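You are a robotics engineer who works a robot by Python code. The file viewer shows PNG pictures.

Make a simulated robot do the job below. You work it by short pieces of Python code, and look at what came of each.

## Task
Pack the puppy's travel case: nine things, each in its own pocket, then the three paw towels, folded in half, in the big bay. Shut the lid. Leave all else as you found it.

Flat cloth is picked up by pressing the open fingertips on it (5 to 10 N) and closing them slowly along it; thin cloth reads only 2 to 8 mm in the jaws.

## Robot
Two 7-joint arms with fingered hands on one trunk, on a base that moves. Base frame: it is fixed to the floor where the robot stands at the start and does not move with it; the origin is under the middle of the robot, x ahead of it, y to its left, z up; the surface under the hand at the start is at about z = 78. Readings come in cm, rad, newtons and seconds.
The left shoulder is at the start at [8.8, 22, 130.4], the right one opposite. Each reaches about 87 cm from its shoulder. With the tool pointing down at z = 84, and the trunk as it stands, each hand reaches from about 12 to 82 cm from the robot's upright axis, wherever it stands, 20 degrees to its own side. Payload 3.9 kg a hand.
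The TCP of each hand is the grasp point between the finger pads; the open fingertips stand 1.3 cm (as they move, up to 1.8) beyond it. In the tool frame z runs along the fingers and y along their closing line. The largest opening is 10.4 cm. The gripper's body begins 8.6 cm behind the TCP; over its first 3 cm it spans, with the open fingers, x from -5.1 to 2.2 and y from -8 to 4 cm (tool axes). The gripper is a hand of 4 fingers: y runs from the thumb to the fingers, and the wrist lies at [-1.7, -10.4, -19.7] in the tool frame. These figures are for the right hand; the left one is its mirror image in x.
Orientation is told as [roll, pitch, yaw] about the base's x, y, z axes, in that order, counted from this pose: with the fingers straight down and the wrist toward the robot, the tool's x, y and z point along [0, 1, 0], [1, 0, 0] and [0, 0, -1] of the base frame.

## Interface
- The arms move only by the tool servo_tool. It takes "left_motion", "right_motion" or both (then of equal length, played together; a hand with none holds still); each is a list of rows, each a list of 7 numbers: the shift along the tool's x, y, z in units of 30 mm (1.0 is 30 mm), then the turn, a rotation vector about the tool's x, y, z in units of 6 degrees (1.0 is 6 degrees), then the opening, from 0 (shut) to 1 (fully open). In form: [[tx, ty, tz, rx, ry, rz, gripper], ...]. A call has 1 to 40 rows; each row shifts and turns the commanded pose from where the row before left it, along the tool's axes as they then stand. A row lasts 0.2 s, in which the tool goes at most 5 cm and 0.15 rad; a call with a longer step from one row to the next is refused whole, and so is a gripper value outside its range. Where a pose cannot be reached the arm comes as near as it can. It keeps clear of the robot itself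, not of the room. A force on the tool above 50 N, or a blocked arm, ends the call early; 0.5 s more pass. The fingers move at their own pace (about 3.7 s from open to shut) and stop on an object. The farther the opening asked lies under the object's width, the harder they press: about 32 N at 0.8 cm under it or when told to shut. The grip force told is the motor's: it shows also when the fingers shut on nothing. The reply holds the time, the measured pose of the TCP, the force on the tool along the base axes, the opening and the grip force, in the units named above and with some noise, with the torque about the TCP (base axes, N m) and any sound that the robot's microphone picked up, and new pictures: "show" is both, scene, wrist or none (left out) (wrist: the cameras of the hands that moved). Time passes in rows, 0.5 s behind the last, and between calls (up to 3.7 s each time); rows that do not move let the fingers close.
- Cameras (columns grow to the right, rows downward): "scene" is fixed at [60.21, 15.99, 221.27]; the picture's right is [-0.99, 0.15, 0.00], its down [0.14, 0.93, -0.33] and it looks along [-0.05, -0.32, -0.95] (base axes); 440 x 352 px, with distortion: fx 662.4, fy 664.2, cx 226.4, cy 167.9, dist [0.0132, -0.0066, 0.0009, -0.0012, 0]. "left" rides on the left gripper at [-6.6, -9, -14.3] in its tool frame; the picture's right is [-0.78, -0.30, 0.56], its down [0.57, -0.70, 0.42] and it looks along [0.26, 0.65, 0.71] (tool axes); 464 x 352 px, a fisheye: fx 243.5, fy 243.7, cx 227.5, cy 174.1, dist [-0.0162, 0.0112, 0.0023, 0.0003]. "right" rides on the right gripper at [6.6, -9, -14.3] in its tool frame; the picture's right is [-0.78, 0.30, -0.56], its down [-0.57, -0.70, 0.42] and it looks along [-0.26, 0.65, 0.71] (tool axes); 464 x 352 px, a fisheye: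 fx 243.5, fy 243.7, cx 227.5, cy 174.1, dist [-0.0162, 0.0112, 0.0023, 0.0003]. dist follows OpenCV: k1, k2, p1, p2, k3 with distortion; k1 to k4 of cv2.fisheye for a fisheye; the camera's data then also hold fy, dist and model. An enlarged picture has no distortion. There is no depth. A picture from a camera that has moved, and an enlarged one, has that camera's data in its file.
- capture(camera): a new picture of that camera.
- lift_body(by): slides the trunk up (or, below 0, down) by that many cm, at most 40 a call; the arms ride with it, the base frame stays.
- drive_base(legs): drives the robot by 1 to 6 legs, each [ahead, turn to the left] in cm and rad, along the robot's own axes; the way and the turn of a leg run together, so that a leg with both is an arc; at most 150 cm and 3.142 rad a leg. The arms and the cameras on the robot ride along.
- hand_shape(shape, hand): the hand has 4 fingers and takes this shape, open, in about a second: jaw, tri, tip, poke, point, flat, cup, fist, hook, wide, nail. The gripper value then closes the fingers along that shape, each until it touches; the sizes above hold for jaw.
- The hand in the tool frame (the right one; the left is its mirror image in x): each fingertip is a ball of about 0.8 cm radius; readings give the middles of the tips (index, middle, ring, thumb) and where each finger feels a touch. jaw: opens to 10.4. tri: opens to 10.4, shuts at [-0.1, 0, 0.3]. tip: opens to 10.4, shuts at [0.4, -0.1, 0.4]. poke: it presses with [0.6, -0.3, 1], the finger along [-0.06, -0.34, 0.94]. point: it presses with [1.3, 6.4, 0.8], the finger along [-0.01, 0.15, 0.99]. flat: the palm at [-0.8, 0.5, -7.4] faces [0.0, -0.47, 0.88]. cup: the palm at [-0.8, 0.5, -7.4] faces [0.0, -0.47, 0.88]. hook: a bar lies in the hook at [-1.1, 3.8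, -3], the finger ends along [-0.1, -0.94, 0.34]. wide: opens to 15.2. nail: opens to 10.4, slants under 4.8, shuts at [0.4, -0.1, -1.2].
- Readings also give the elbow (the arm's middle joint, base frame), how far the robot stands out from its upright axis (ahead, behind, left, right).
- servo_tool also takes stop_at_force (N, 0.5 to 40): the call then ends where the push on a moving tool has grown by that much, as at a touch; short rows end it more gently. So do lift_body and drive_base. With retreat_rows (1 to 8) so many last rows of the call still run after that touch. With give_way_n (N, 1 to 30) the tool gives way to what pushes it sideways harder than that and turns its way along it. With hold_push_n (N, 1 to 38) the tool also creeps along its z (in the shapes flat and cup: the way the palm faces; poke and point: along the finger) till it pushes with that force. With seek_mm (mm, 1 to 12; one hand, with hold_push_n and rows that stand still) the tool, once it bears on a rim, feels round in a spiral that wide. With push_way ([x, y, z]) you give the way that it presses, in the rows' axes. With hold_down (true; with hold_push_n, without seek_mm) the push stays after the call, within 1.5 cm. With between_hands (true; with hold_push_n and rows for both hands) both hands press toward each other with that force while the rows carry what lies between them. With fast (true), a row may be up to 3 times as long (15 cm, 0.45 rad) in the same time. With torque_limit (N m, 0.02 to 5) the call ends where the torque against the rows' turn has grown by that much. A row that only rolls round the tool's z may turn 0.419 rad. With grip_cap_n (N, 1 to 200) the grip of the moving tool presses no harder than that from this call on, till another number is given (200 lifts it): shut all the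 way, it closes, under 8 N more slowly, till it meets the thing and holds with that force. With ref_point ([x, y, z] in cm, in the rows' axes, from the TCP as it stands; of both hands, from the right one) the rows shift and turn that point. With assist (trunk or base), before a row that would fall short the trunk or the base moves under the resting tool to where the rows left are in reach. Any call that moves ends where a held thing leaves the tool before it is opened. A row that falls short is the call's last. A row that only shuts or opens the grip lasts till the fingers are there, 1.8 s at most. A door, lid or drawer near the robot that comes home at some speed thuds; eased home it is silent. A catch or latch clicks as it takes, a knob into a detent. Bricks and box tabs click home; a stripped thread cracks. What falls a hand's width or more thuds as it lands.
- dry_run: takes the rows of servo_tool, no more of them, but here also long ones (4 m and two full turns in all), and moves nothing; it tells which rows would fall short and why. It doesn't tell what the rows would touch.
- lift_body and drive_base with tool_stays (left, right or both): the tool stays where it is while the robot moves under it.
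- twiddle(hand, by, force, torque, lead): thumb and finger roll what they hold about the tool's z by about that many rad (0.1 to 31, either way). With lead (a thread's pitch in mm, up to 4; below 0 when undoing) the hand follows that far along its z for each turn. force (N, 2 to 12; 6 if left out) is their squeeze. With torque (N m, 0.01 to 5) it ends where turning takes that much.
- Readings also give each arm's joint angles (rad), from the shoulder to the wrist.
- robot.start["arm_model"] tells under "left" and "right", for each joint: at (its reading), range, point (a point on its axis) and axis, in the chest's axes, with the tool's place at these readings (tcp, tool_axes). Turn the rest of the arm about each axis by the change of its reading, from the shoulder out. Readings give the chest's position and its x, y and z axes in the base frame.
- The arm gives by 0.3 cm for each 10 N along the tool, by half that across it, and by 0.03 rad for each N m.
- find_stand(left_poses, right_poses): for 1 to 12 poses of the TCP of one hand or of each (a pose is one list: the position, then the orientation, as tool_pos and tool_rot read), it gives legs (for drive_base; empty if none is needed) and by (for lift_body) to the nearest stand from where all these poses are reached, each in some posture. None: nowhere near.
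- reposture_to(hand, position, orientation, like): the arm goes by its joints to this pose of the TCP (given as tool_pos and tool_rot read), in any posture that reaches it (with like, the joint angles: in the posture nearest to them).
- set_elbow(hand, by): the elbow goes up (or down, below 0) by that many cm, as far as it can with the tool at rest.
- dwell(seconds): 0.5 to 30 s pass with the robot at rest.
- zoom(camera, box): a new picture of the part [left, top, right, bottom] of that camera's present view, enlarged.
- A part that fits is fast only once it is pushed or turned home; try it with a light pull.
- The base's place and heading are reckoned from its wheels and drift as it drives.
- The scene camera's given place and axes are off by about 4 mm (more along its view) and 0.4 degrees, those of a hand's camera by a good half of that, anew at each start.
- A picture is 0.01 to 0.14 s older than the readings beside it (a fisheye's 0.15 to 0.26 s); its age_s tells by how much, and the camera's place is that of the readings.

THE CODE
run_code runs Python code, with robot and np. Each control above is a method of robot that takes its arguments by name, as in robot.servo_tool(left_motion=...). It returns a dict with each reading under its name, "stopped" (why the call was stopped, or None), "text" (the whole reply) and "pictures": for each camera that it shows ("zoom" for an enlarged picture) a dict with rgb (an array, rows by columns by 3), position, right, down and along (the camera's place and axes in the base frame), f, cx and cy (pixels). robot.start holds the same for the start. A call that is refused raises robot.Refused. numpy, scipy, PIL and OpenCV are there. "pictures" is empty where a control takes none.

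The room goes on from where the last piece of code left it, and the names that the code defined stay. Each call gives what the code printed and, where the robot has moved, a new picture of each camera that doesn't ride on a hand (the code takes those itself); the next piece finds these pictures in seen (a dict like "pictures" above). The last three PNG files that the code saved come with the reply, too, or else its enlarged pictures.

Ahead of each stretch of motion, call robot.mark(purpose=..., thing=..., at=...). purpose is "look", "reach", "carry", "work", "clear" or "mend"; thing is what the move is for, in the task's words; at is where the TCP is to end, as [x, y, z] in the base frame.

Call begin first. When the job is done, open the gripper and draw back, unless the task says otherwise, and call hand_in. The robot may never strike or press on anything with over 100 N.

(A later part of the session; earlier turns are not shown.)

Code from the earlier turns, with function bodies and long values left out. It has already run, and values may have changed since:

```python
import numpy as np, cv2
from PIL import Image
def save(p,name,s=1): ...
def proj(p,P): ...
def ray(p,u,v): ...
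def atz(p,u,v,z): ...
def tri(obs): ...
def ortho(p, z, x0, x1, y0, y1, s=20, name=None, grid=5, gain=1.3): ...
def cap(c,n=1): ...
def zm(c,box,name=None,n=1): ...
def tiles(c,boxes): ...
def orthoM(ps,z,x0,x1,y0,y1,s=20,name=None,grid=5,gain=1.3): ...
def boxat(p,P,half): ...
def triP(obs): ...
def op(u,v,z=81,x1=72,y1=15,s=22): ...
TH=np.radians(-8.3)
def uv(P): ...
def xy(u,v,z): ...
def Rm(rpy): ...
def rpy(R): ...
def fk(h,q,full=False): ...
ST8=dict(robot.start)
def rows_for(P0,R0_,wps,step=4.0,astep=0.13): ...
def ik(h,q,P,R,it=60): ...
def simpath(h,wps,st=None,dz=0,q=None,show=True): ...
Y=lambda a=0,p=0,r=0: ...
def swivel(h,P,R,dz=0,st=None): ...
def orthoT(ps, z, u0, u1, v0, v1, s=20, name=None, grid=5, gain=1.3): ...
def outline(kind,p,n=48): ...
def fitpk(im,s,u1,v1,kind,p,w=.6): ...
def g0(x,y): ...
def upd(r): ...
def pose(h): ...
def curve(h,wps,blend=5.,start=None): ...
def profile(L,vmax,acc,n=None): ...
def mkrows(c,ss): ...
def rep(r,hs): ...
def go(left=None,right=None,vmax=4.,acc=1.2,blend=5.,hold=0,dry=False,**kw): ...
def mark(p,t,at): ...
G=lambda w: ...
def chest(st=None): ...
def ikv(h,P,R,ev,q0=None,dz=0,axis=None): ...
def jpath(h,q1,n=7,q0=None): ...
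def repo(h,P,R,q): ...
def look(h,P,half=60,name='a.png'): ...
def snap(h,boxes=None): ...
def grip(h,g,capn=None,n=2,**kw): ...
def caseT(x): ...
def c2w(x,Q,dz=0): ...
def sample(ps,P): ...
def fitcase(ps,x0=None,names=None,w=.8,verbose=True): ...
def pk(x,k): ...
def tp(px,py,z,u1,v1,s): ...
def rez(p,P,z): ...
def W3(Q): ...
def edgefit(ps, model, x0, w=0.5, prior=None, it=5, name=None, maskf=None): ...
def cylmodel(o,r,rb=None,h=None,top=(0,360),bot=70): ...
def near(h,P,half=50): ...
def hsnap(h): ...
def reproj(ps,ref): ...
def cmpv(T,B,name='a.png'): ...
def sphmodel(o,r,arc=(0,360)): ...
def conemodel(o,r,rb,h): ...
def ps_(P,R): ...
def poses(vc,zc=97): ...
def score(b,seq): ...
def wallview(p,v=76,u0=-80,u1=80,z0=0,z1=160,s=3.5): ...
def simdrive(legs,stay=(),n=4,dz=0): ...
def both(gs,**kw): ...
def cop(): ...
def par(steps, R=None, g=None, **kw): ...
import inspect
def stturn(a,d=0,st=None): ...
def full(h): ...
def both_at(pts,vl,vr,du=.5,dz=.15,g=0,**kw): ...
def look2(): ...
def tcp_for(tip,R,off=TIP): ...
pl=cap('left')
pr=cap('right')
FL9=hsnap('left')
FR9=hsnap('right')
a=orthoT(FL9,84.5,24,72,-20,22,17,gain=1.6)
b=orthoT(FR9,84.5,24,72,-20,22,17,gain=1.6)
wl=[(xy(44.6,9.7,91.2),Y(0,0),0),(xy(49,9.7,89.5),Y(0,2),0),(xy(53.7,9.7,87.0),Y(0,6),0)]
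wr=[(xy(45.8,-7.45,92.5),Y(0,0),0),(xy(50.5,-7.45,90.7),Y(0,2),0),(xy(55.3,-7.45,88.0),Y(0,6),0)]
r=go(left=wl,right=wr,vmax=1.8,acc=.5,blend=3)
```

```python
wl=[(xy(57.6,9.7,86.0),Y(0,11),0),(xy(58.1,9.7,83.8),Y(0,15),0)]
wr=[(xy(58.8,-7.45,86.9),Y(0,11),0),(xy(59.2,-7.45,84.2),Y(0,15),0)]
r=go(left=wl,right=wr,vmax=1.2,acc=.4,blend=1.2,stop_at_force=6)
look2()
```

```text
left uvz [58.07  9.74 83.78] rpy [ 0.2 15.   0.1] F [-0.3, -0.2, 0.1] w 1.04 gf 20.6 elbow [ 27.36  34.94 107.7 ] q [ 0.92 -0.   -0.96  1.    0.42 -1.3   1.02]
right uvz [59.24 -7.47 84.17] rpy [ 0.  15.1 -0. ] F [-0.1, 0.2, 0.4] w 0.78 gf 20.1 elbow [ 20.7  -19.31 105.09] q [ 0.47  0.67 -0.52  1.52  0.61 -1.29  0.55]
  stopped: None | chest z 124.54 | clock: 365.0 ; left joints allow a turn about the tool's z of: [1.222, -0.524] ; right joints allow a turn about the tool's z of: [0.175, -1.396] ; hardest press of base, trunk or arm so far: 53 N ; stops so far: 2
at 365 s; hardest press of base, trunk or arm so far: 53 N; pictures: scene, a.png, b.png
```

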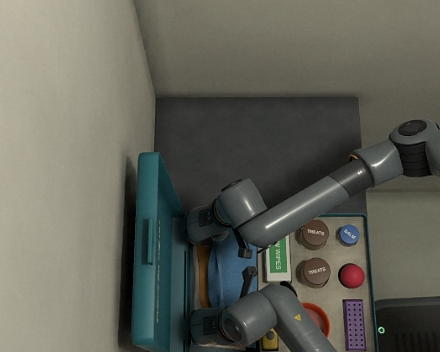

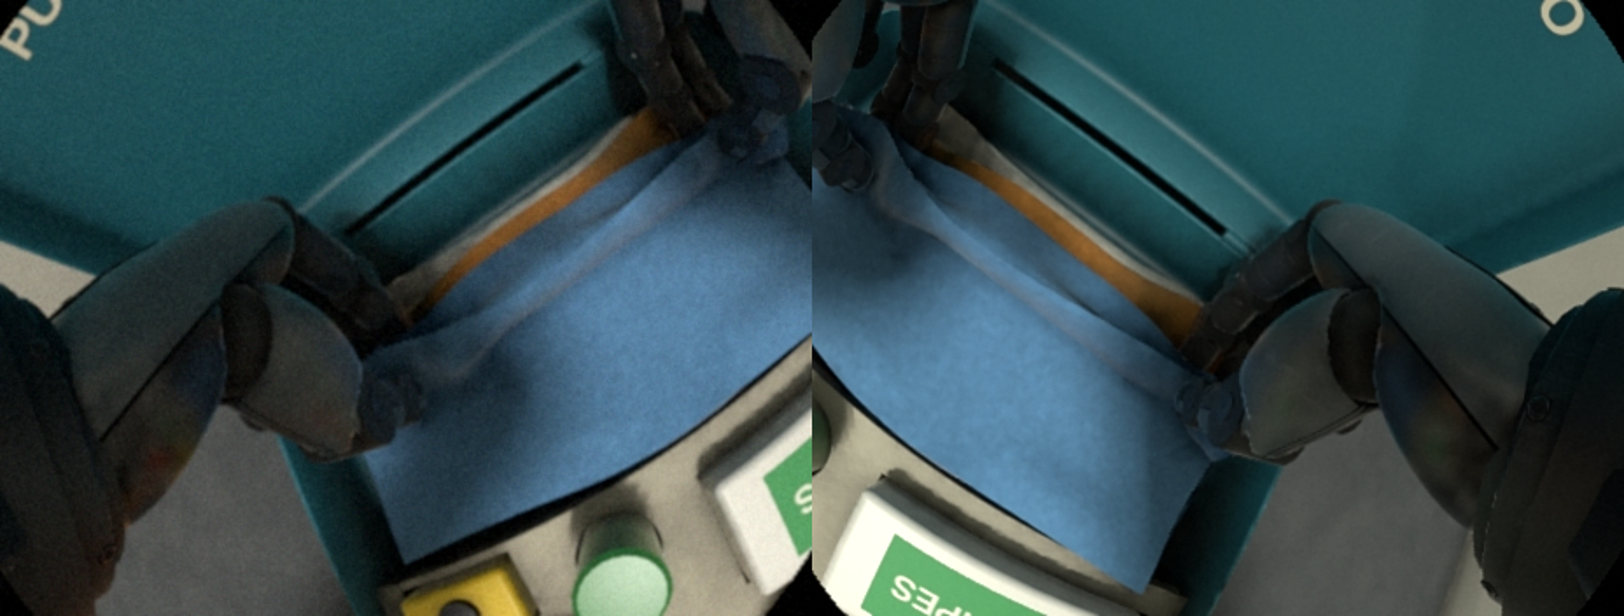

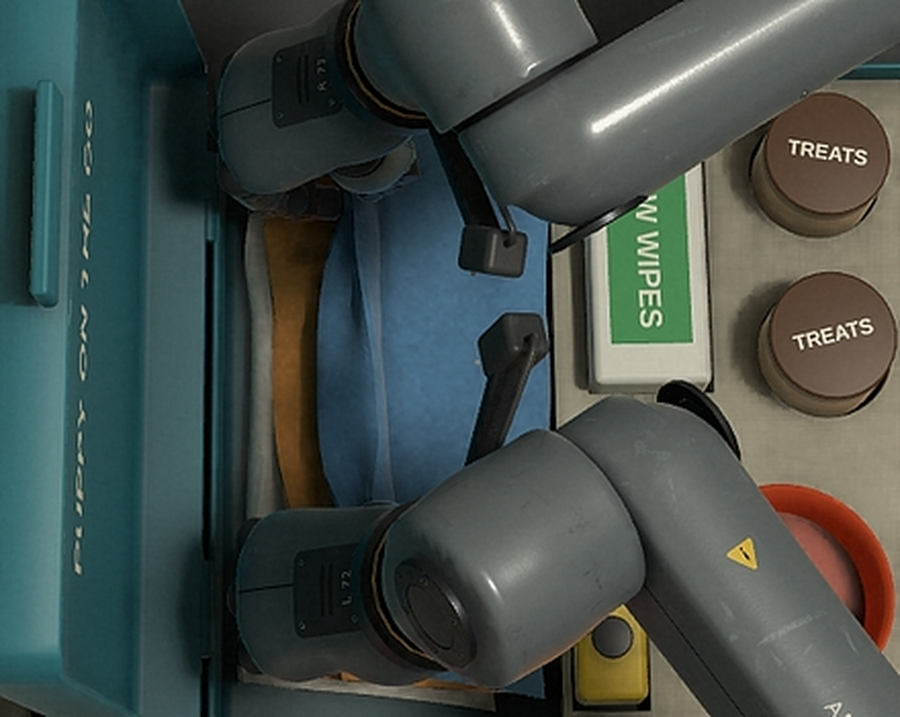

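```python
def big(c,P,half,g=2.2,n=3,sz=700):
    a=zm(c,boxat(cap(c),P,half),n=n);return np.clip(cv2.resize(a['rgb'],(sz,sz),interpolation=cv2.INTER_CUBIC)*g,0,255).astype(np.uint8)
Image.fromarray(np.hstack([big('left',xy(52.5,13,81.5),45),big('right',xy(52.5,-9.5,81.5),45)])).save('a.png')
zm('scene',[215,315,275,352],'b.png',n=3)
F1=hsnap('left');F2=hsnap('right')
a=orthoT(F1,82,47,67,-15,19,26,gain=1.8);b=orthoT(F2,82,47,67,-15,19,26,gain=1.8);Image.fromarray(np.vstack([a,b])).save('c.png')
```

```text
at 365 s; hardest press of base, trunk or arm so far: 53 N; pictures: a.png, b.png, c.png
```

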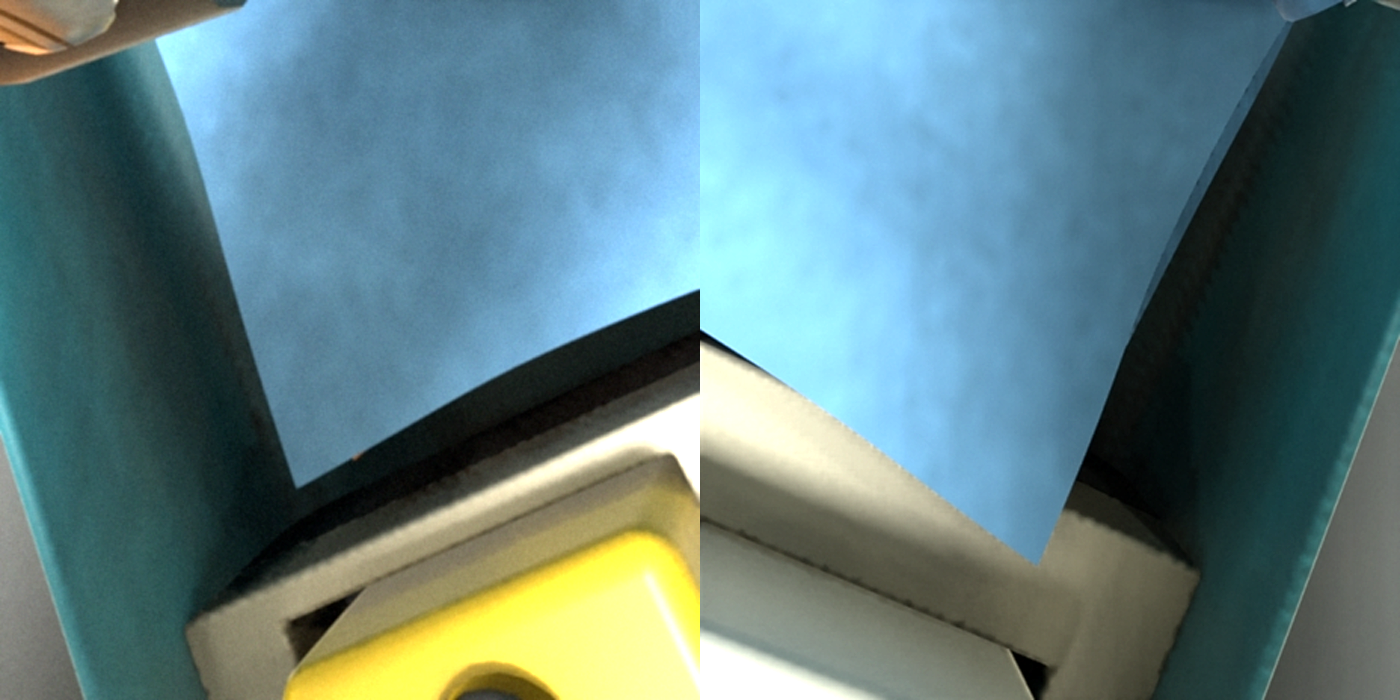

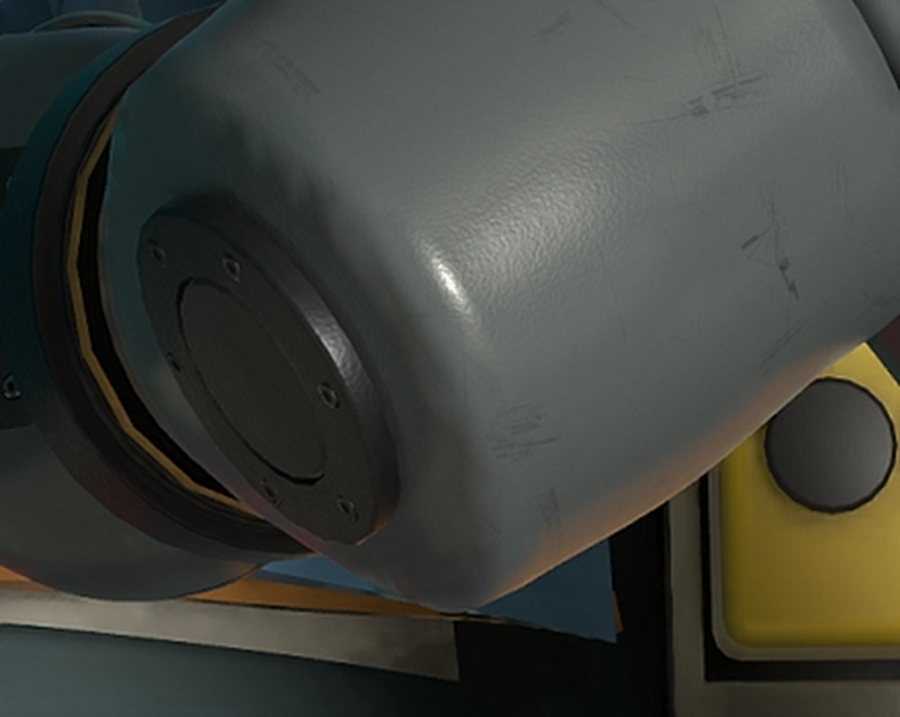

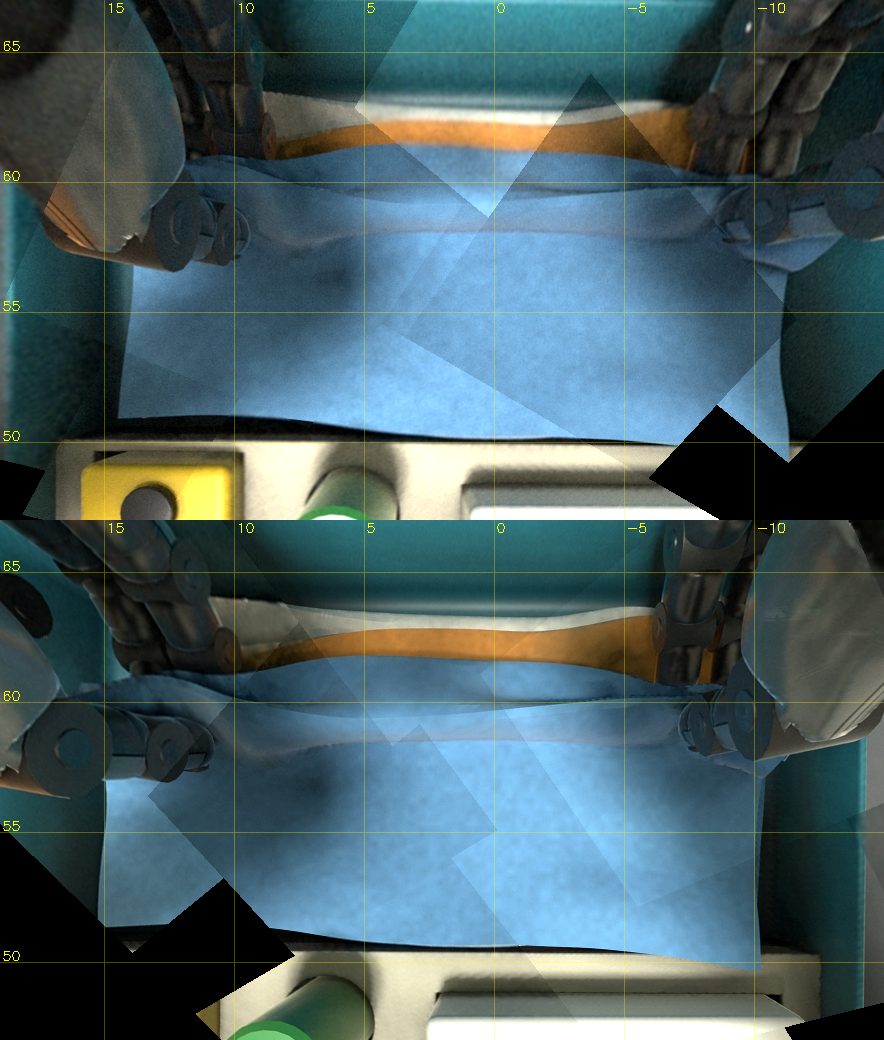

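```python
r=go(left=[(xy(58.1,9.7,83.7),Y(0,13),0)],right=[(xy(60.2,-7.3,85.2),Y(0,8),0)],vmax=.8,acc=.4,stop_at_force=5)
look2()
F2=hsnap('right');orthoT(F2,82,47,67,-15,19,26,'c.png',gain=1.8)
```

```text
left uvz [58.08  9.74 83.74] rpy [ 0.3 13.6 -0. ] F [-0.1, 0.0, 0.2] w 1.04 gf 20.0 elbow [ 27.1   35.28 107.31] q [ 0.9   0.   -0.97  1.02  0.4  -1.3   1.04]
right uvz [60.19 -7.29 85.21] rpy [-0.2  7.9 -0.2] F [-0.2, 0.3, 0.3] w 0.78 gf 20.2 elbow [ 19.26 -19.84 104.59] q [ 0.41  0.68 -0.5   1.59  0.52 -1.2   0.6 ]
  stopped: None | chest z 124.54 | clock: 366.9 ; left joints allow a turn about the tool's z of: [1.222, -0.524] ; right joints allow a turn about the tool's z of: [0.349, -1.571] ; hardest press of base, trunk or arm so far: 53 N ; stops so far: 2
at 367 s; hardest press of base, trunk or arm so far: 53 N; pictures: scene, a.png, b.png, c.png
```

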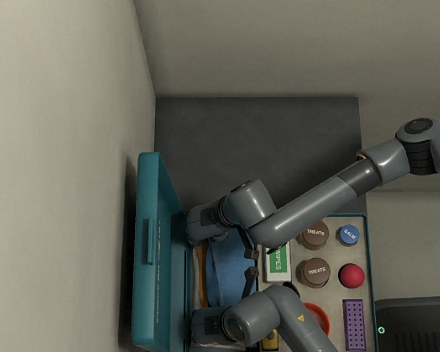

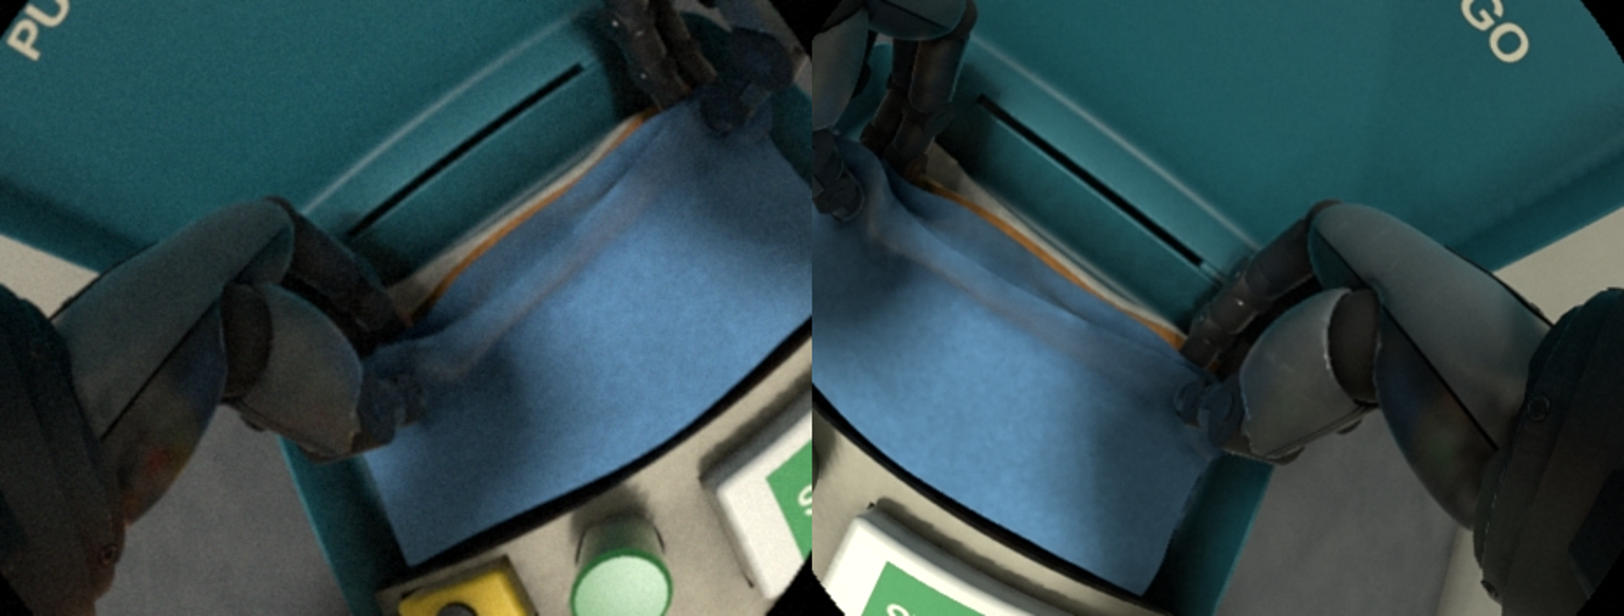

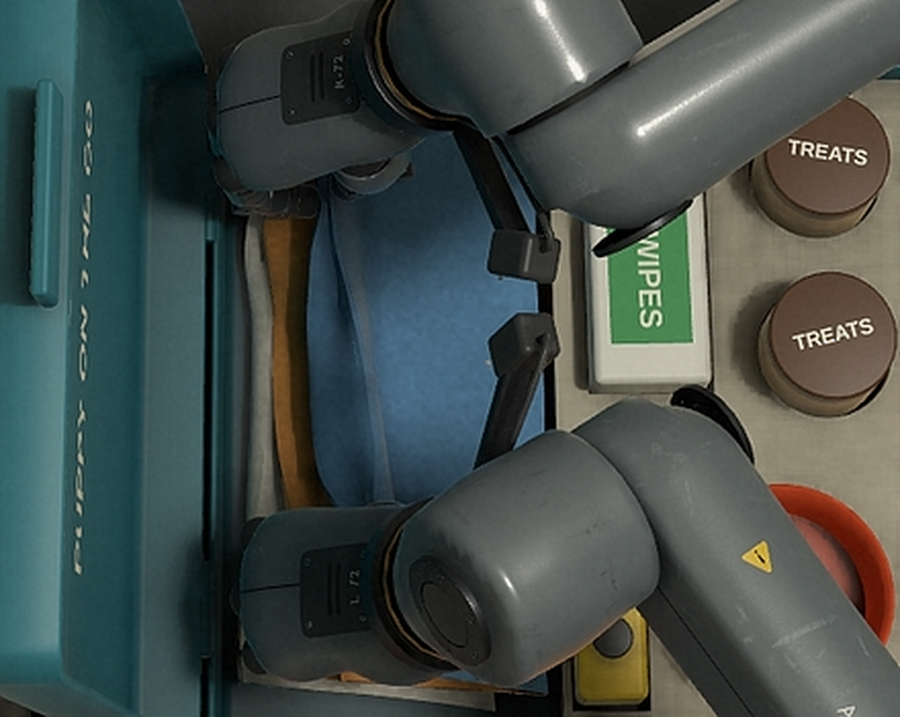

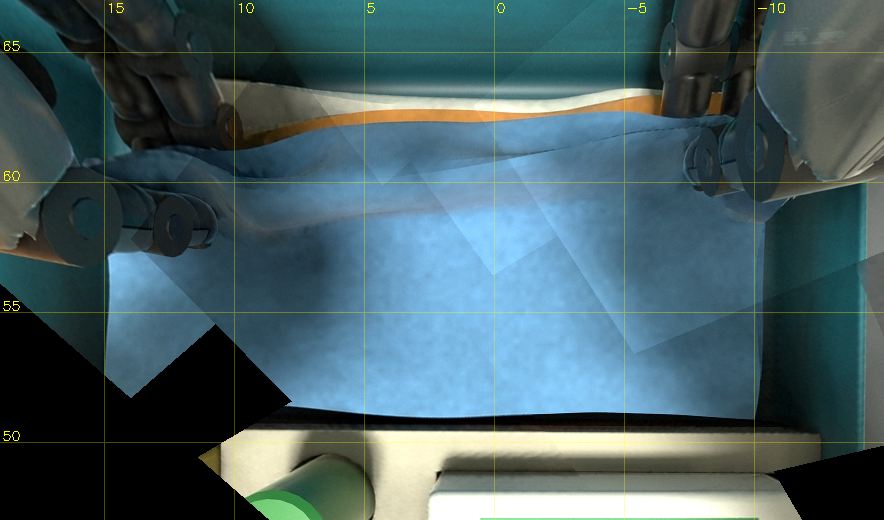

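```python
mark('clear','blue paw towel',xy(55,9.7,92))
r=both([G(1.5),G(2.2),G(2.6),G(2.6),G(2.6)])
r=par([(-0.1,0,4.2),(-3,0,8,Y(0,4,0))],vmax=2.2,acc=.6,blend=2)
look2()
F1=hsnap('left');F2=hsnap('right')
a=orthoT(F1,82,47,67,-15,19,26,gain=1.8);b=orthoT(F2,82,47,67,-15,19,26,gain=1.8);Image.fromarray(np.vstack([a,b])).save('c.png')
```

```text
left uvz [58.07  9.74 83.74] rpy [ 0.3 13.6 -0. ] F [-0.2, 0.1, 0.3] w 2.41 gf 0.0 elbow [ 27.1   35.28 107.31] q [ 0.9   0.   -0.97  1.02  0.4  -1.3   1.04]
right uvz [60.19 -7.28 85.21] rpy [-0.1  7.9 -0.1] F [0.0, 0.2, 0.2] w 2.55 gf 0.1 elbow [ 19.26 -19.84 104.59] q [ 0.41  0.68 -0.5   1.59  0.52 -1.2   0.6 ]
  stopped: None | chest z 124.54 | clock: 368.9 ; left_mean force: [-0.24, 0.0, 0.2] ; right_mean force: [-0.1, 0.24, 0.35] ; left joints allow a turn about the tool's z of: [1.222, -0.524] ; right joints allow a turn about the tool's z of: [0.349, -1.571] ; hardest press of base, trunk or arm so far: 53 N ; stops so far: 2
[[-0.8, 2.08, 0.42], [1.07, 2.01, 0.38], [2.98, -0.7, -5.4], [0.02, -2.19, 0.31]] [[0.88, 2.09, 0.44], [-1.1, 2.07, 0.39], [-2.94, -0.75, -5.43], [-0.06, -2.22, 0.29]]
left uvz [55.06  9.76 91.63] rpy [-0.2  3.6 -0. ] F [0.2, -0.3, 0.2] w 2.41 gf 0.2 elbow [ 27.13  40.54 106.61] q [ 0.86  0.18 -1.04  1.49  0.29 -1.48  1.21]
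right uvz [57.24 -7.29 93.14] rpy [-0.2  4.1  0.3] F [0.0, 0.3, 0.3] w 2.55 gf 0.1 elbow [ 17.04 -22.6  105.4 ] q [ 0.33  0.78 -0.4   1.89  0.53 -1.35  0.64]
  stopped: None | chest z 124.43 | clock: 370.9 ; left joints allow a turn about the tool's z of: [2.094, -0.524] ; right joints allow a turn about the tool's z of: [0.349, -3.491] ; hardest press of base, trunk or arm so far: 53 N ; stops so far: 2
at 371 s; hardest press of base, trunk or arm so far: 53 N; pictures: scene, a.png, b.png, c.png
```

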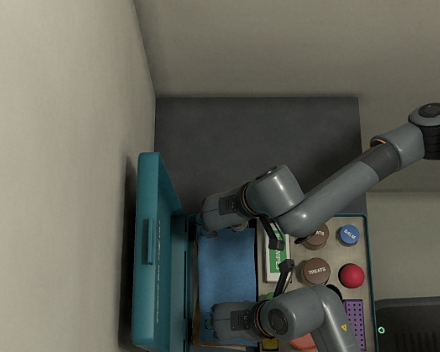

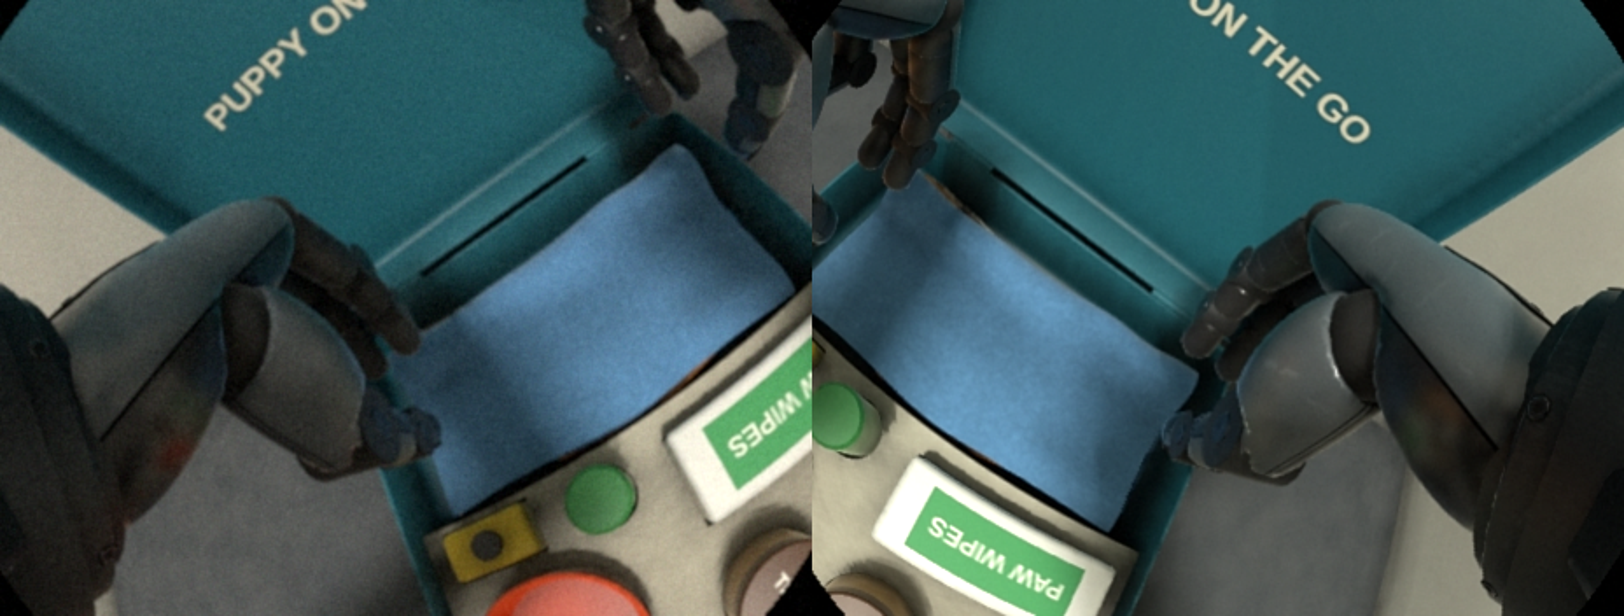

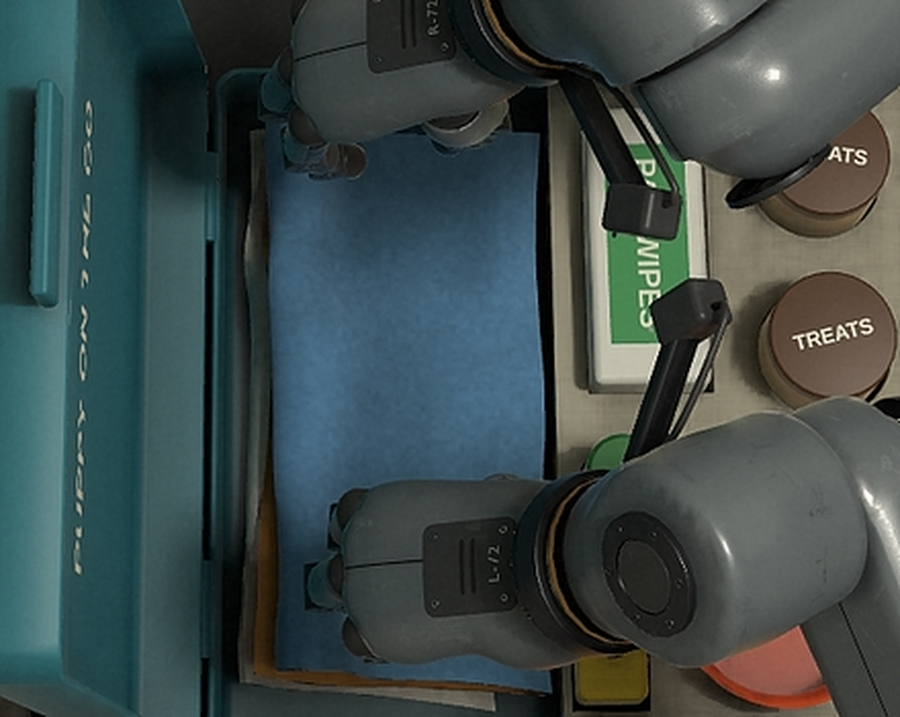

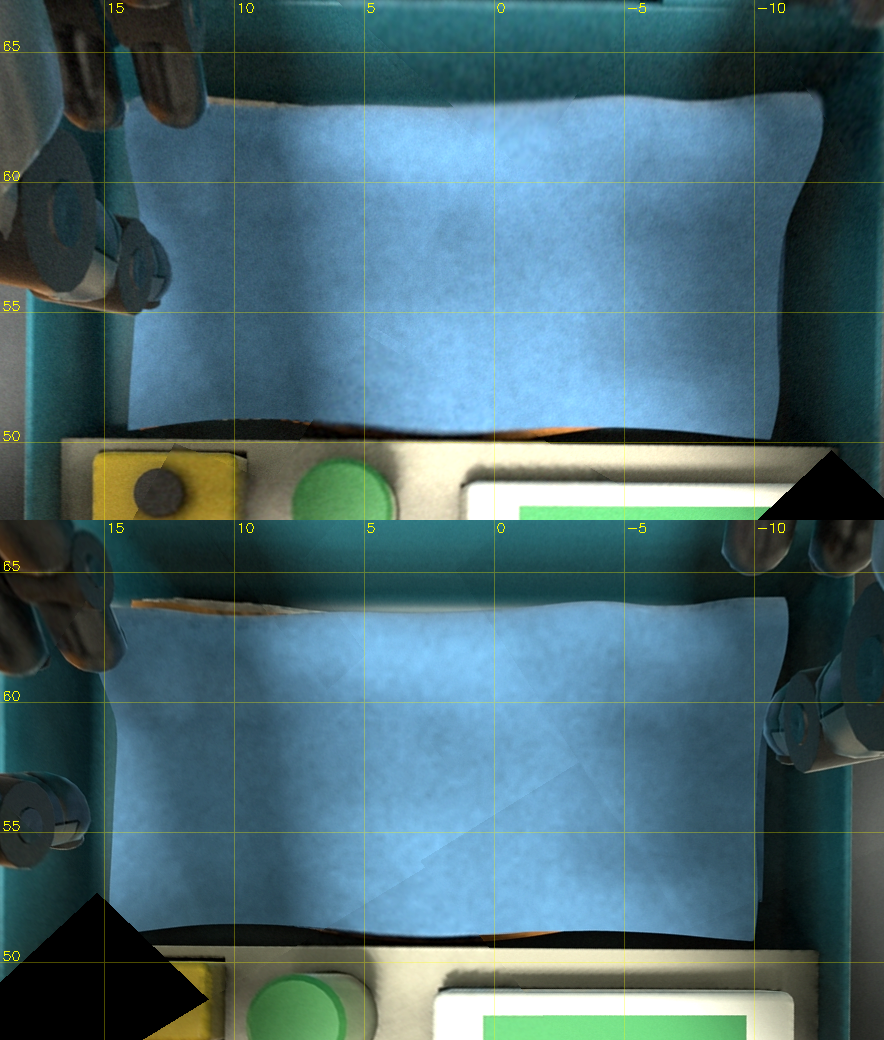

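```python
pS=zm('scene',[110,140,230,352],'a.png',n=2)
pT=zm('scene',[125,205,185,275],'b.png',n=3)
save(cap('right'),'c.png',2)
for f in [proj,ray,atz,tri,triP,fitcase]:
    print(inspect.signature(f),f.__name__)
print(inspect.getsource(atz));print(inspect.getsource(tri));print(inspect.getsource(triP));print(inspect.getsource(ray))
print(pS['rgb'].shape,pT['rgb'].shape)
```

```text
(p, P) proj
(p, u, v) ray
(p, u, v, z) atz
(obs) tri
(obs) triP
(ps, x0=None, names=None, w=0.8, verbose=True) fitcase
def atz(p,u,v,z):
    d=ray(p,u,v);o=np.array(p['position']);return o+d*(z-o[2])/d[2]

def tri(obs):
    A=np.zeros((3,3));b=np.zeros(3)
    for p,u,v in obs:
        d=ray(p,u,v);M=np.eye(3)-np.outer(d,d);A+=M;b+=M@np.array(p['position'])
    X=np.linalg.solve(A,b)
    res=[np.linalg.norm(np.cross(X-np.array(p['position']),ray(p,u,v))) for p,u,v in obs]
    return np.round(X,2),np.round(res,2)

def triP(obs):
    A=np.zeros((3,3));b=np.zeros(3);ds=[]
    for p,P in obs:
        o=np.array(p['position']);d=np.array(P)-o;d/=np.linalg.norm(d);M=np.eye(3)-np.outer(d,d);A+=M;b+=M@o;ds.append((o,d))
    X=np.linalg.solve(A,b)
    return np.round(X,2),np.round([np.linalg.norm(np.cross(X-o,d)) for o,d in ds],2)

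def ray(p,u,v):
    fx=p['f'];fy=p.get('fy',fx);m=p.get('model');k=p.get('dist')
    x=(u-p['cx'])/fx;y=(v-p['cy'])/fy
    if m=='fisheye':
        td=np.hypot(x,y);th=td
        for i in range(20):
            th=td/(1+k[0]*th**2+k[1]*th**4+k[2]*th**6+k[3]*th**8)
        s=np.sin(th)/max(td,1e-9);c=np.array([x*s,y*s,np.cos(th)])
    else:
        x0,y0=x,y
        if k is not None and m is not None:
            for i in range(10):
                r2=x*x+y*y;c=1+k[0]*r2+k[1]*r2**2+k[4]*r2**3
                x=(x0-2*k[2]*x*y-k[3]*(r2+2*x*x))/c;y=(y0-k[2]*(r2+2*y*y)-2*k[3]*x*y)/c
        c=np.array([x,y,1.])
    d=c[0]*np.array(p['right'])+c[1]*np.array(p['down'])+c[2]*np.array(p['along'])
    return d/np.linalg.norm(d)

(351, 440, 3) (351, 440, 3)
at 371 s; hardest press of base, trunk or arm so far: 53 N; pictures: a.png, b.png, c.png
```

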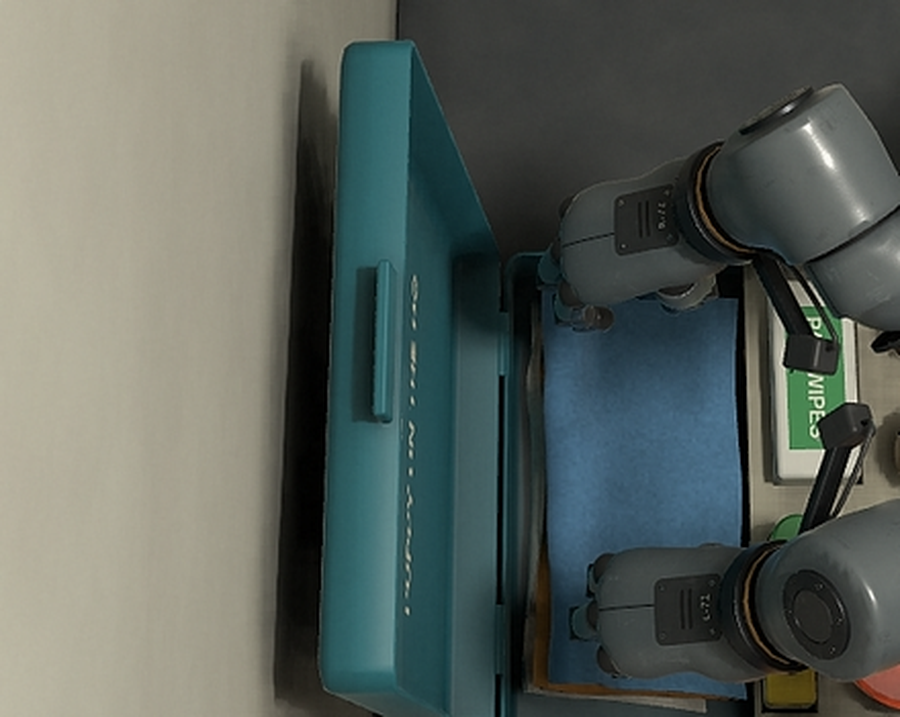

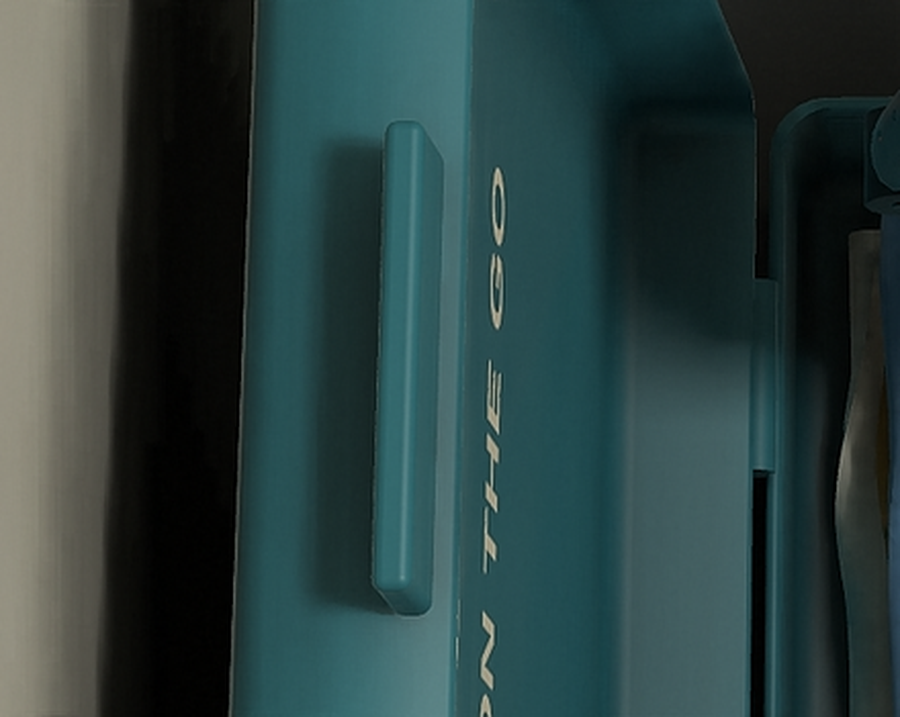

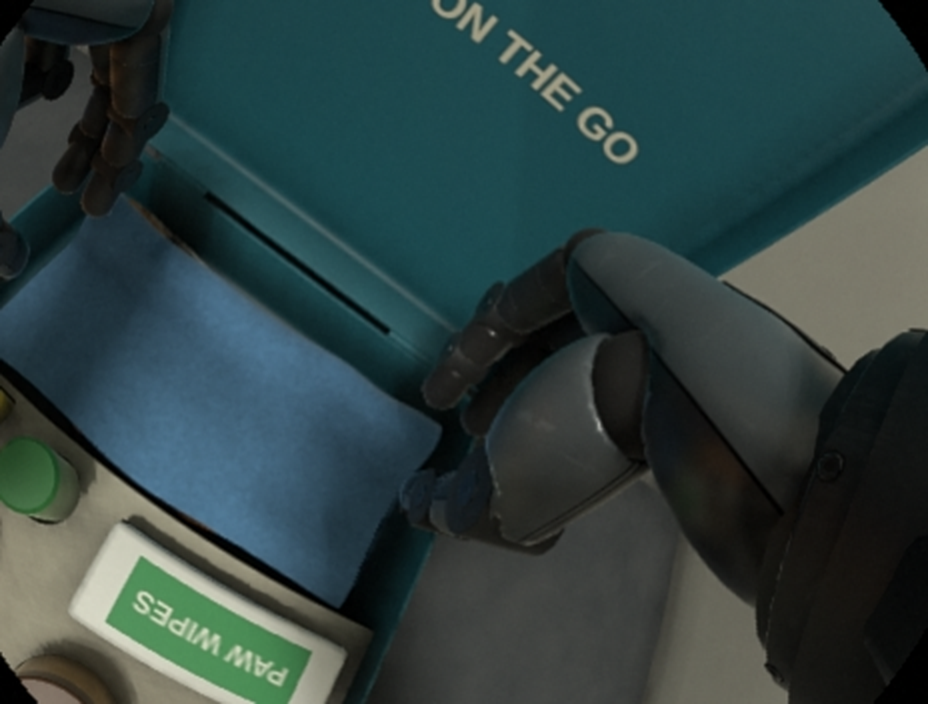

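```python
k=440/900
def A_(p,x,y,z):return np.round(uv(atz(p,x*k,y*k,z)),2)
print('hinge',A_(pS,503,312,84.5),A_(pS,503,374,84.5),A_(pS,500,604,84.5),A_(pS,500,673,84.5))
for z in(122.5,123.5,124.5):
    print(z,'rim R',A_(pS,413,42,z),'rim L',A_(pS,393,697,z),'rim mid',A_(pT,464,380,z),'outer mid',A_(pT,243,380,z-.8),'outerR',A_(pS,342,48,z-.8),'outerL',A_(pS,321,686,z-.8),'tab base',A_(pT,443,165,z),A_(pT,431,612,z))
for z in(125,126,127,128):
    print(z,'tab top front',A_(pT,421,125,z),A_(pT,411,588,z),'back',A_(pT,386,127,z),A_(pT,372,588,z))
print('case right wall corner',A_(pS,530,253,84.5))
print('wall',A_(pS,397,10,78.4))
print(robot.start['arm_model']['right'].keys() if hasattr(robot.start['arm_model']['right'],'keys') else '')
print(uv(np.array(ST8['chest position'])),np.degrees(ST8['robot x, y, heading'][2]-TH),ST8['stands out'])
```

```text
hinge [65.6  -8.23 84.5 ] [65.56 -4.32 84.5 ] [65.56  9.59 84.5 ] [65.51 13.59 84.5 ]
122.5 rim R [ 67.66 -12.1  122.5 ] rim L [ 67.76  17.58 122.5 ] rim mid [ 67.72   2.36 122.5 ] outer mid [ 71.1    2.16 121.7 ] outerR [ 71.08 -12.12 121.7 ] outerL [ 70.95  17.04 121.7 ] tab base [ 68.12  -0.91 122.5 ] [ 68.11   5.81 122.5 ]
123.5 rim R [ 67.55 -11.72 123.5 ] rim L [ 67.65  17.65 123.5 ] rim mid [ 67.61   2.58 123.5 ] outer mid [ 70.96   2.38 122.7 ] outerR [ 70.94 -11.75 122.7 ] outerL [ 70.81  17.12 122.7 ] tab base [ 68.01  -0.65 123.5 ] [ 68.    6.  123.5]
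124.5 rim R [ 67.45 -11.35 124.5 ] rim L [ 67.55  17.72 124.5 ] rim mid [ 67.51   2.81 124.5 ] outer mid [ 70.82   2.6  123.7 ] outerR [ 70.8  -11.38 123.7 ] outerL [ 70.67  17.19 123.7 ] tab base [ 67.9  -0.4 124.5] [ 67.89   6.19 124.5 ]
125 tab top front [ 68.18  -0.87 125.  ] [ 68.13   5.94 125.  ] back [ 68.69  -0.85 125.  ] [ 68.69   5.93 125.  ]
126 tab top front [ 68.07  -0.61 126.  ] [ 68.02   6.13 126.  ] back [ 68.57  -0.58 126.  ] [ 68.57   6.12 126.  ]
127 tab top front [ 67.96  -0.34 127.  ] [ 67.9    6.32 127.  ] back [ 68.45  -0.32 127.  ] [ 68.45   6.32 127.  ]
128 tab top front [ 6.784e+01 -8.000e-02  1.280e+02] [ 67.79   6.51 128.  ] back [ 6.834e+01 -6.000e-02  1.280e+02] [ 68.33   6.51 128.  ]
case right wall corner [ 63.96 -12.01  84.5 ]
wall [ 73.44 -30.77  78.4 ]
dict_keys(['at', 'range', 'point', 'axis', 'slides', 'tcp', 'tool_axes'])
[ -3.04  17.88 124.43] 1.7109853559955333 [66.0, 24.0, 30.0, 49.0]
at 371 s; hardest press of base, trunk or arm so far: 53 N; pictures: none, as the robot has not moved
```

```python
HG=dict(u=66.0,z=84.7,v=3.0)
def lidpt(th,r,n,v=None):
    t=np.radians(th);return xy(HG['u']-r*np.sin(t)+n*np.cos(t),HG['v'] if v is None else v,HG['z']+r*np.cos(t)+n*np.sin(t))
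def by_finger(th,r,n,pitch,w):
    R=Y(0,pitch);return (lidpt(th,r,n)-R@np.array([0,w/2+.8,.38]),R,G(w))
def by_thumb(th,r,n,pitch,w):
    R=Y(0,pitch);return (lidpt(th,r,n)-R@np.array([0,-w/2-.85,.28]),R,G(w))
wps=[(xy(58,3,128),Y(0,-25),G(2.2)),by_finger(-3,40.5,2.1,-25,2.2),by_finger(25,40.5,1.85,-25,1.4),by_thumb(45,40.4,-.4,-30,7),by_thumb(70,40.4,-.4,-38,7),by_thumb(90,40.4,-.4,-45,7)]
for d,dz in((-12,0),(-12,6),(-15,4)):
    print(d,dz);st=stturn(0,d);simpath('right',[w[:2] for w in wps],st=st,dz=dz)
    simpath('left',[(xy(28,38,99),Y())],st=st,dz=dz)
```

```text
-12 0
[ 58.   3. 128.] elbow uvz [ 20.27 -15.27 117.95] v range -22.7 -15.3 wrist [ 40.23   1.32 141.41] err 0.000 [ 1.07  0.67 -0.44  1.68  0.42 -1.46  0.72]
[ 68.   3. 125.] elbow uvz [ 22.5  -10.6  120.82] v range -15.0 -10.6 wrist [ 50.56   1.32 137.98] err 0.000 [ 1.24  0.55 -0.54  1.17  0.42 -1.14  0.64]
[ 49.   3. 122.] elbow uvz [ 15.4  -19.05 111.76] v range -19.0 -11.8 wrist [ 31.27   1.32 135.3 ] err 0.000 [ 0.78  0.72 -0.41  2.1   0.33 -1.57  0.83]
[ 41.   3. 115.] elbow uvz [  7.31 -22.44 106.39] v range -22.4 -19.4 wrist [ 21.9    1.32 127.21] err 0.000 [ 0.42  0.78 -0.47  2.42  0.06 -1.5   0.95]
[ 31.   3. 101.] elbow uvz [-10.24 -25.23 104.19] v range -25.2 -22.9 wrist [ 10.82   1.32 110.1 ] err 0.000 [-0.21  0.86 -0.71  2.45 -0.76 -1.05  1.32]
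[28.  3. 88.] elbow uvz [-13.94 -23.87 103.66] v range -25.2 -23.9 wrist [ 7.19  1.32 94.09] err 0.000 [-0.33  0.8  -0.79  2.01 -1.42 -0.87  1.95]
[28. 38. 99.] elbow uvz [-7.58 52.29 98.1 ] v range 42.8 63.0 wrist [ 17.56  39.68 118.65] err 0.000 [-0.04  0.47 -0.36  2.51  0.13 -1.7   0.56]
-12 6
[ 58.   3. 128.] elbow uvz [ 18.51 -16.02 120.22] v range -22.7 -16.0 wrist [ 40.23   1.32 141.41] err 0.000 [ 0.94  0.65 -0.46  1.73  0.34 -1.38  0.75]
[ 68.   3. 125.] elbow uvz [ 21.46 -11.27 123.29] v range -15.7 -11.3 wrist [ 50.56   1.32 137.98] err 0.000 [ 1.12  0.53 -0.56  1.21  0.35 -1.07  0.69]
[ 49.   3. 122.] elbow uvz [ 12.59 -19.55 114.51] v range -19.6 -12.4 wrist [ 31.27   1.32 135.3 ] err 0.000 [ 0.63  0.71 -0.45  2.11  0.22 -1.46  0.86]
[ 41.   3. 115.] elbow uvz [  3.39 -22.55 110.1 ] v range -22.5 -19.9 wrist [ 21.9    1.32 127.21] err 0.000 [ 0.27  0.76 -0.54  2.38 -0.1  -1.35  0.98]
[ 31.   3. 101.] elbow uvz [-12.84 -23.55 109.07] v range -23.8 -22.9 wrist [ 10.82   1.32 110.1 ] err 0.000 [-0.29  0.78 -0.71  2.28 -0.94 -0.9   1.44]
[28.  3. 88.] elbow uvz [-13.64 -22.02 108.  ] v range -23.4 -22.0 wrist [ 7.19  1.32 94.09] err 0.000 [-0.31  0.72 -0.8   1.8  -1.58 -0.85  2.13]
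[28. 38. 99.] elbow uvz [ -6.04  65.28 116.25] v range 42.8 65.3 wrist [ 17.56  39.68 118.66] err 0.000 [ 0.05  1.12 -0.65  2.47  0.27 -1.29  1.11]
-15 4
[ 58.   3. 128.] elbow uvz [ 17.13 -14.58 120.53] v range -22.7 -14.6 wrist [ 40.23   1.32 141.41] err 0.000 [ 1.04  0.63 -0.47  1.58  0.37 -1.34  0.72]
[ 68.   3. 125.] elbow uvz [ 19.85  -8.72 124.59] v range -14.2 -8.7 wrist [ 50.56   1.32 137.98] err 0.000 [ 1.25  0.48 -0.58  0.98  0.4  -1.    0.63]
[ 49.   3. 122.] elbow uvz [ 11.78 -18.55 114.24] v range -18.6 -10.2 wrist [ 31.27   1.32 135.3 ] err 0.000 [ 0.74  0.69 -0.45  1.99  0.26 -1.44  0.83]
[ 41.   3. 115.] elbow uvz [  3.36 -21.78 109.03] v range -21.8 -18.9 wrist [ 21.9    1.32 127.21] err 0.000 [ 0.38  0.74 -0.51  2.3  -0.02 -1.36  0.95]
[ 31.   3. 101.] elbow uvz [-12.91 -23.27 106.25] v range -23.4 -22.1 wrist [ 10.82   1.32 110.1 ] err 0.000 [-0.19  0.76 -0.69  2.28 -0.8  -0.93  1.34]
[28.  3. 88.] elbow uvz [-15.52 -21.67 105.4 ] v range -23.1 -21.7 wrist [ 7.19  1.32 94.09] err 0.000 [-0.27  0.7  -0.76  1.82 -1.49 -0.79  2.04]
[28. 38. 99.] elbow uvz [ -6.68  64.29 113.29] v range 42.6 64.3 wrist [ 17.56  39.68 118.65] err 0.000 [ 0.14  1.06 -0.6   2.42  0.37 -1.35  1.05]
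at 371 s; hardest press of base, trunk or arm so far: 53 N; pictures: none, as the robot has not moved
```

```python
mark('clear','blue paw towel',xy(39,9.3,97.6))
r=upd(robot.lift_body(by=6));rep(r,['left','right'])
r=upd(robot.drive_base(legs=[[-16,0]]));rep(r,['left','right']);print(ST8['robot x, y, heading'],uv(np.array(ST8['chest position'])))
look2()
simpath('right',[(xy(46,-3,118),Y(0,-15))]+[w[:2] for w in wps]);simpath('left',[(xy(30,34,93),Y())])
```

```text
left uvz [55.    9.72 97.62] rpy [-0.2  3.7 -0. ] F [-0.3, -0.4, 0.1] w 2.41 gf 0.0 elbow [ 27.16  40.44 112.72] q [ 0.85  0.18 -1.04  1.49  0.29 -1.48  1.21]
right uvz [57.19 -7.28 99.12] rpy [-0.2  4.1  0.3] F [-0.1, 0.0, 0.5] w 2.55 gf 0.0 elbow [ 16.97 -22.78 111.59] q [ 0.33  0.79 -0.4   1.89  0.53 -1.34  0.65]
  stopped: None | chest z 130.54 | clock: 372.2 ; hardest press of base, trunk or arm so far: 53 N ; stops so far: 2
left uvz [38.83  9.49 97.8 ] rpy [-0.2  3.6  0.3] F [-0.4, -0.1, 0.0] w 2.41 gf 0.0 elbow [ 11.04  40.11 112.69] q [ 0.85  0.18 -1.04  1.49  0.29 -1.48  1.21]
right uvz [41.13 -7.52 99.3 ] rpy [-0.2  4.   0.5] F [-0.5, 0.0, 0.1] w 2.55 gf 0.0 elbow [  1.13 -23.19 111.7 ] q [ 0.33  0.79 -0.4   1.89  0.53 -1.34  0.65]
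  stopped: None | chest z 130.52 | clock: 374.0 ; hardest press of base, trunk or arm so far: 53 N ; stops so far: 2
[-16.79, 19.8, -0.106] [-19.34  17.39 130.52]
[ 46.  -3. 118.] elbow uvz [  6.97 -21.85 115.3 ] v range -23.2 -21.8 wrist [ 30.83  -4.68 134.29] err 0.000 [ 0.58  0.78 -0.35  2.02  0.44 -1.44  0.74]
[ 58.   3. 128.] elbow uvz [ 15.76 -14.53 122.13] v range -21.3 -14.5 wrist [ 40.23   1.32 141.41] err 0.000 [ 1.02  0.63 -0.5   1.54  0.36 -1.28  0.73]
[ 68.   3. 125.] elbow uvz [ 18.76  -7.87 126.69] v range -14.1 -7.9 wrist [ 50.57   1.32 137.98] err 0.000 [ 1.26  0.46 -0.61  0.89  0.41 -0.92  0.63]
[ 49.   3. 122.] elbow uvz [ 10.2  -18.64 115.93] v range -18.6 -9.6 wrist [ 31.27   1.32 135.3 ] err 0.000 [ 0.71  0.69 -0.48  1.95  0.24 -1.37  0.84]
[ 41.   3. 115.] elbow uvz [  1.75 -21.8  110.9 ] v range -21.8 -19.0 wrist [ 21.91   1.32 127.21] err 0.000 [ 0.36  0.74 -0.54  2.24 -0.05 -1.29  0.98]
[ 31.   3. 101.] elbow uvz [-13.68 -22.68 107.83] v range -23.0 -22.1 wrist [ 10.82   1.32 110.11] err 0.000 [-0.18  0.73 -0.69  2.19 -0.83 -0.89  1.38]
[28.  3. 88.] elbow uvz [-15.47 -20.98 106.79] v range -22.5 -21.0 wrist [ 7.19  1.32 94.09] err 0.000 [-0.23  0.67 -0.76  1.72 -1.53 -0.78  2.1 ]
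[30. 34. 93.] elbow uvz [ -4.39  61.01 112.35] v range 42.3 61.0 wrist [ 19.56  35.69 112.65] err 0.000 [ 0.29  0.9  -0.88  2.15  0.19 -1.23  1.13]
at 374 s; hardest press of base, trunk or arm so far: 53 N; pictures: scene, a.png, b.png
```

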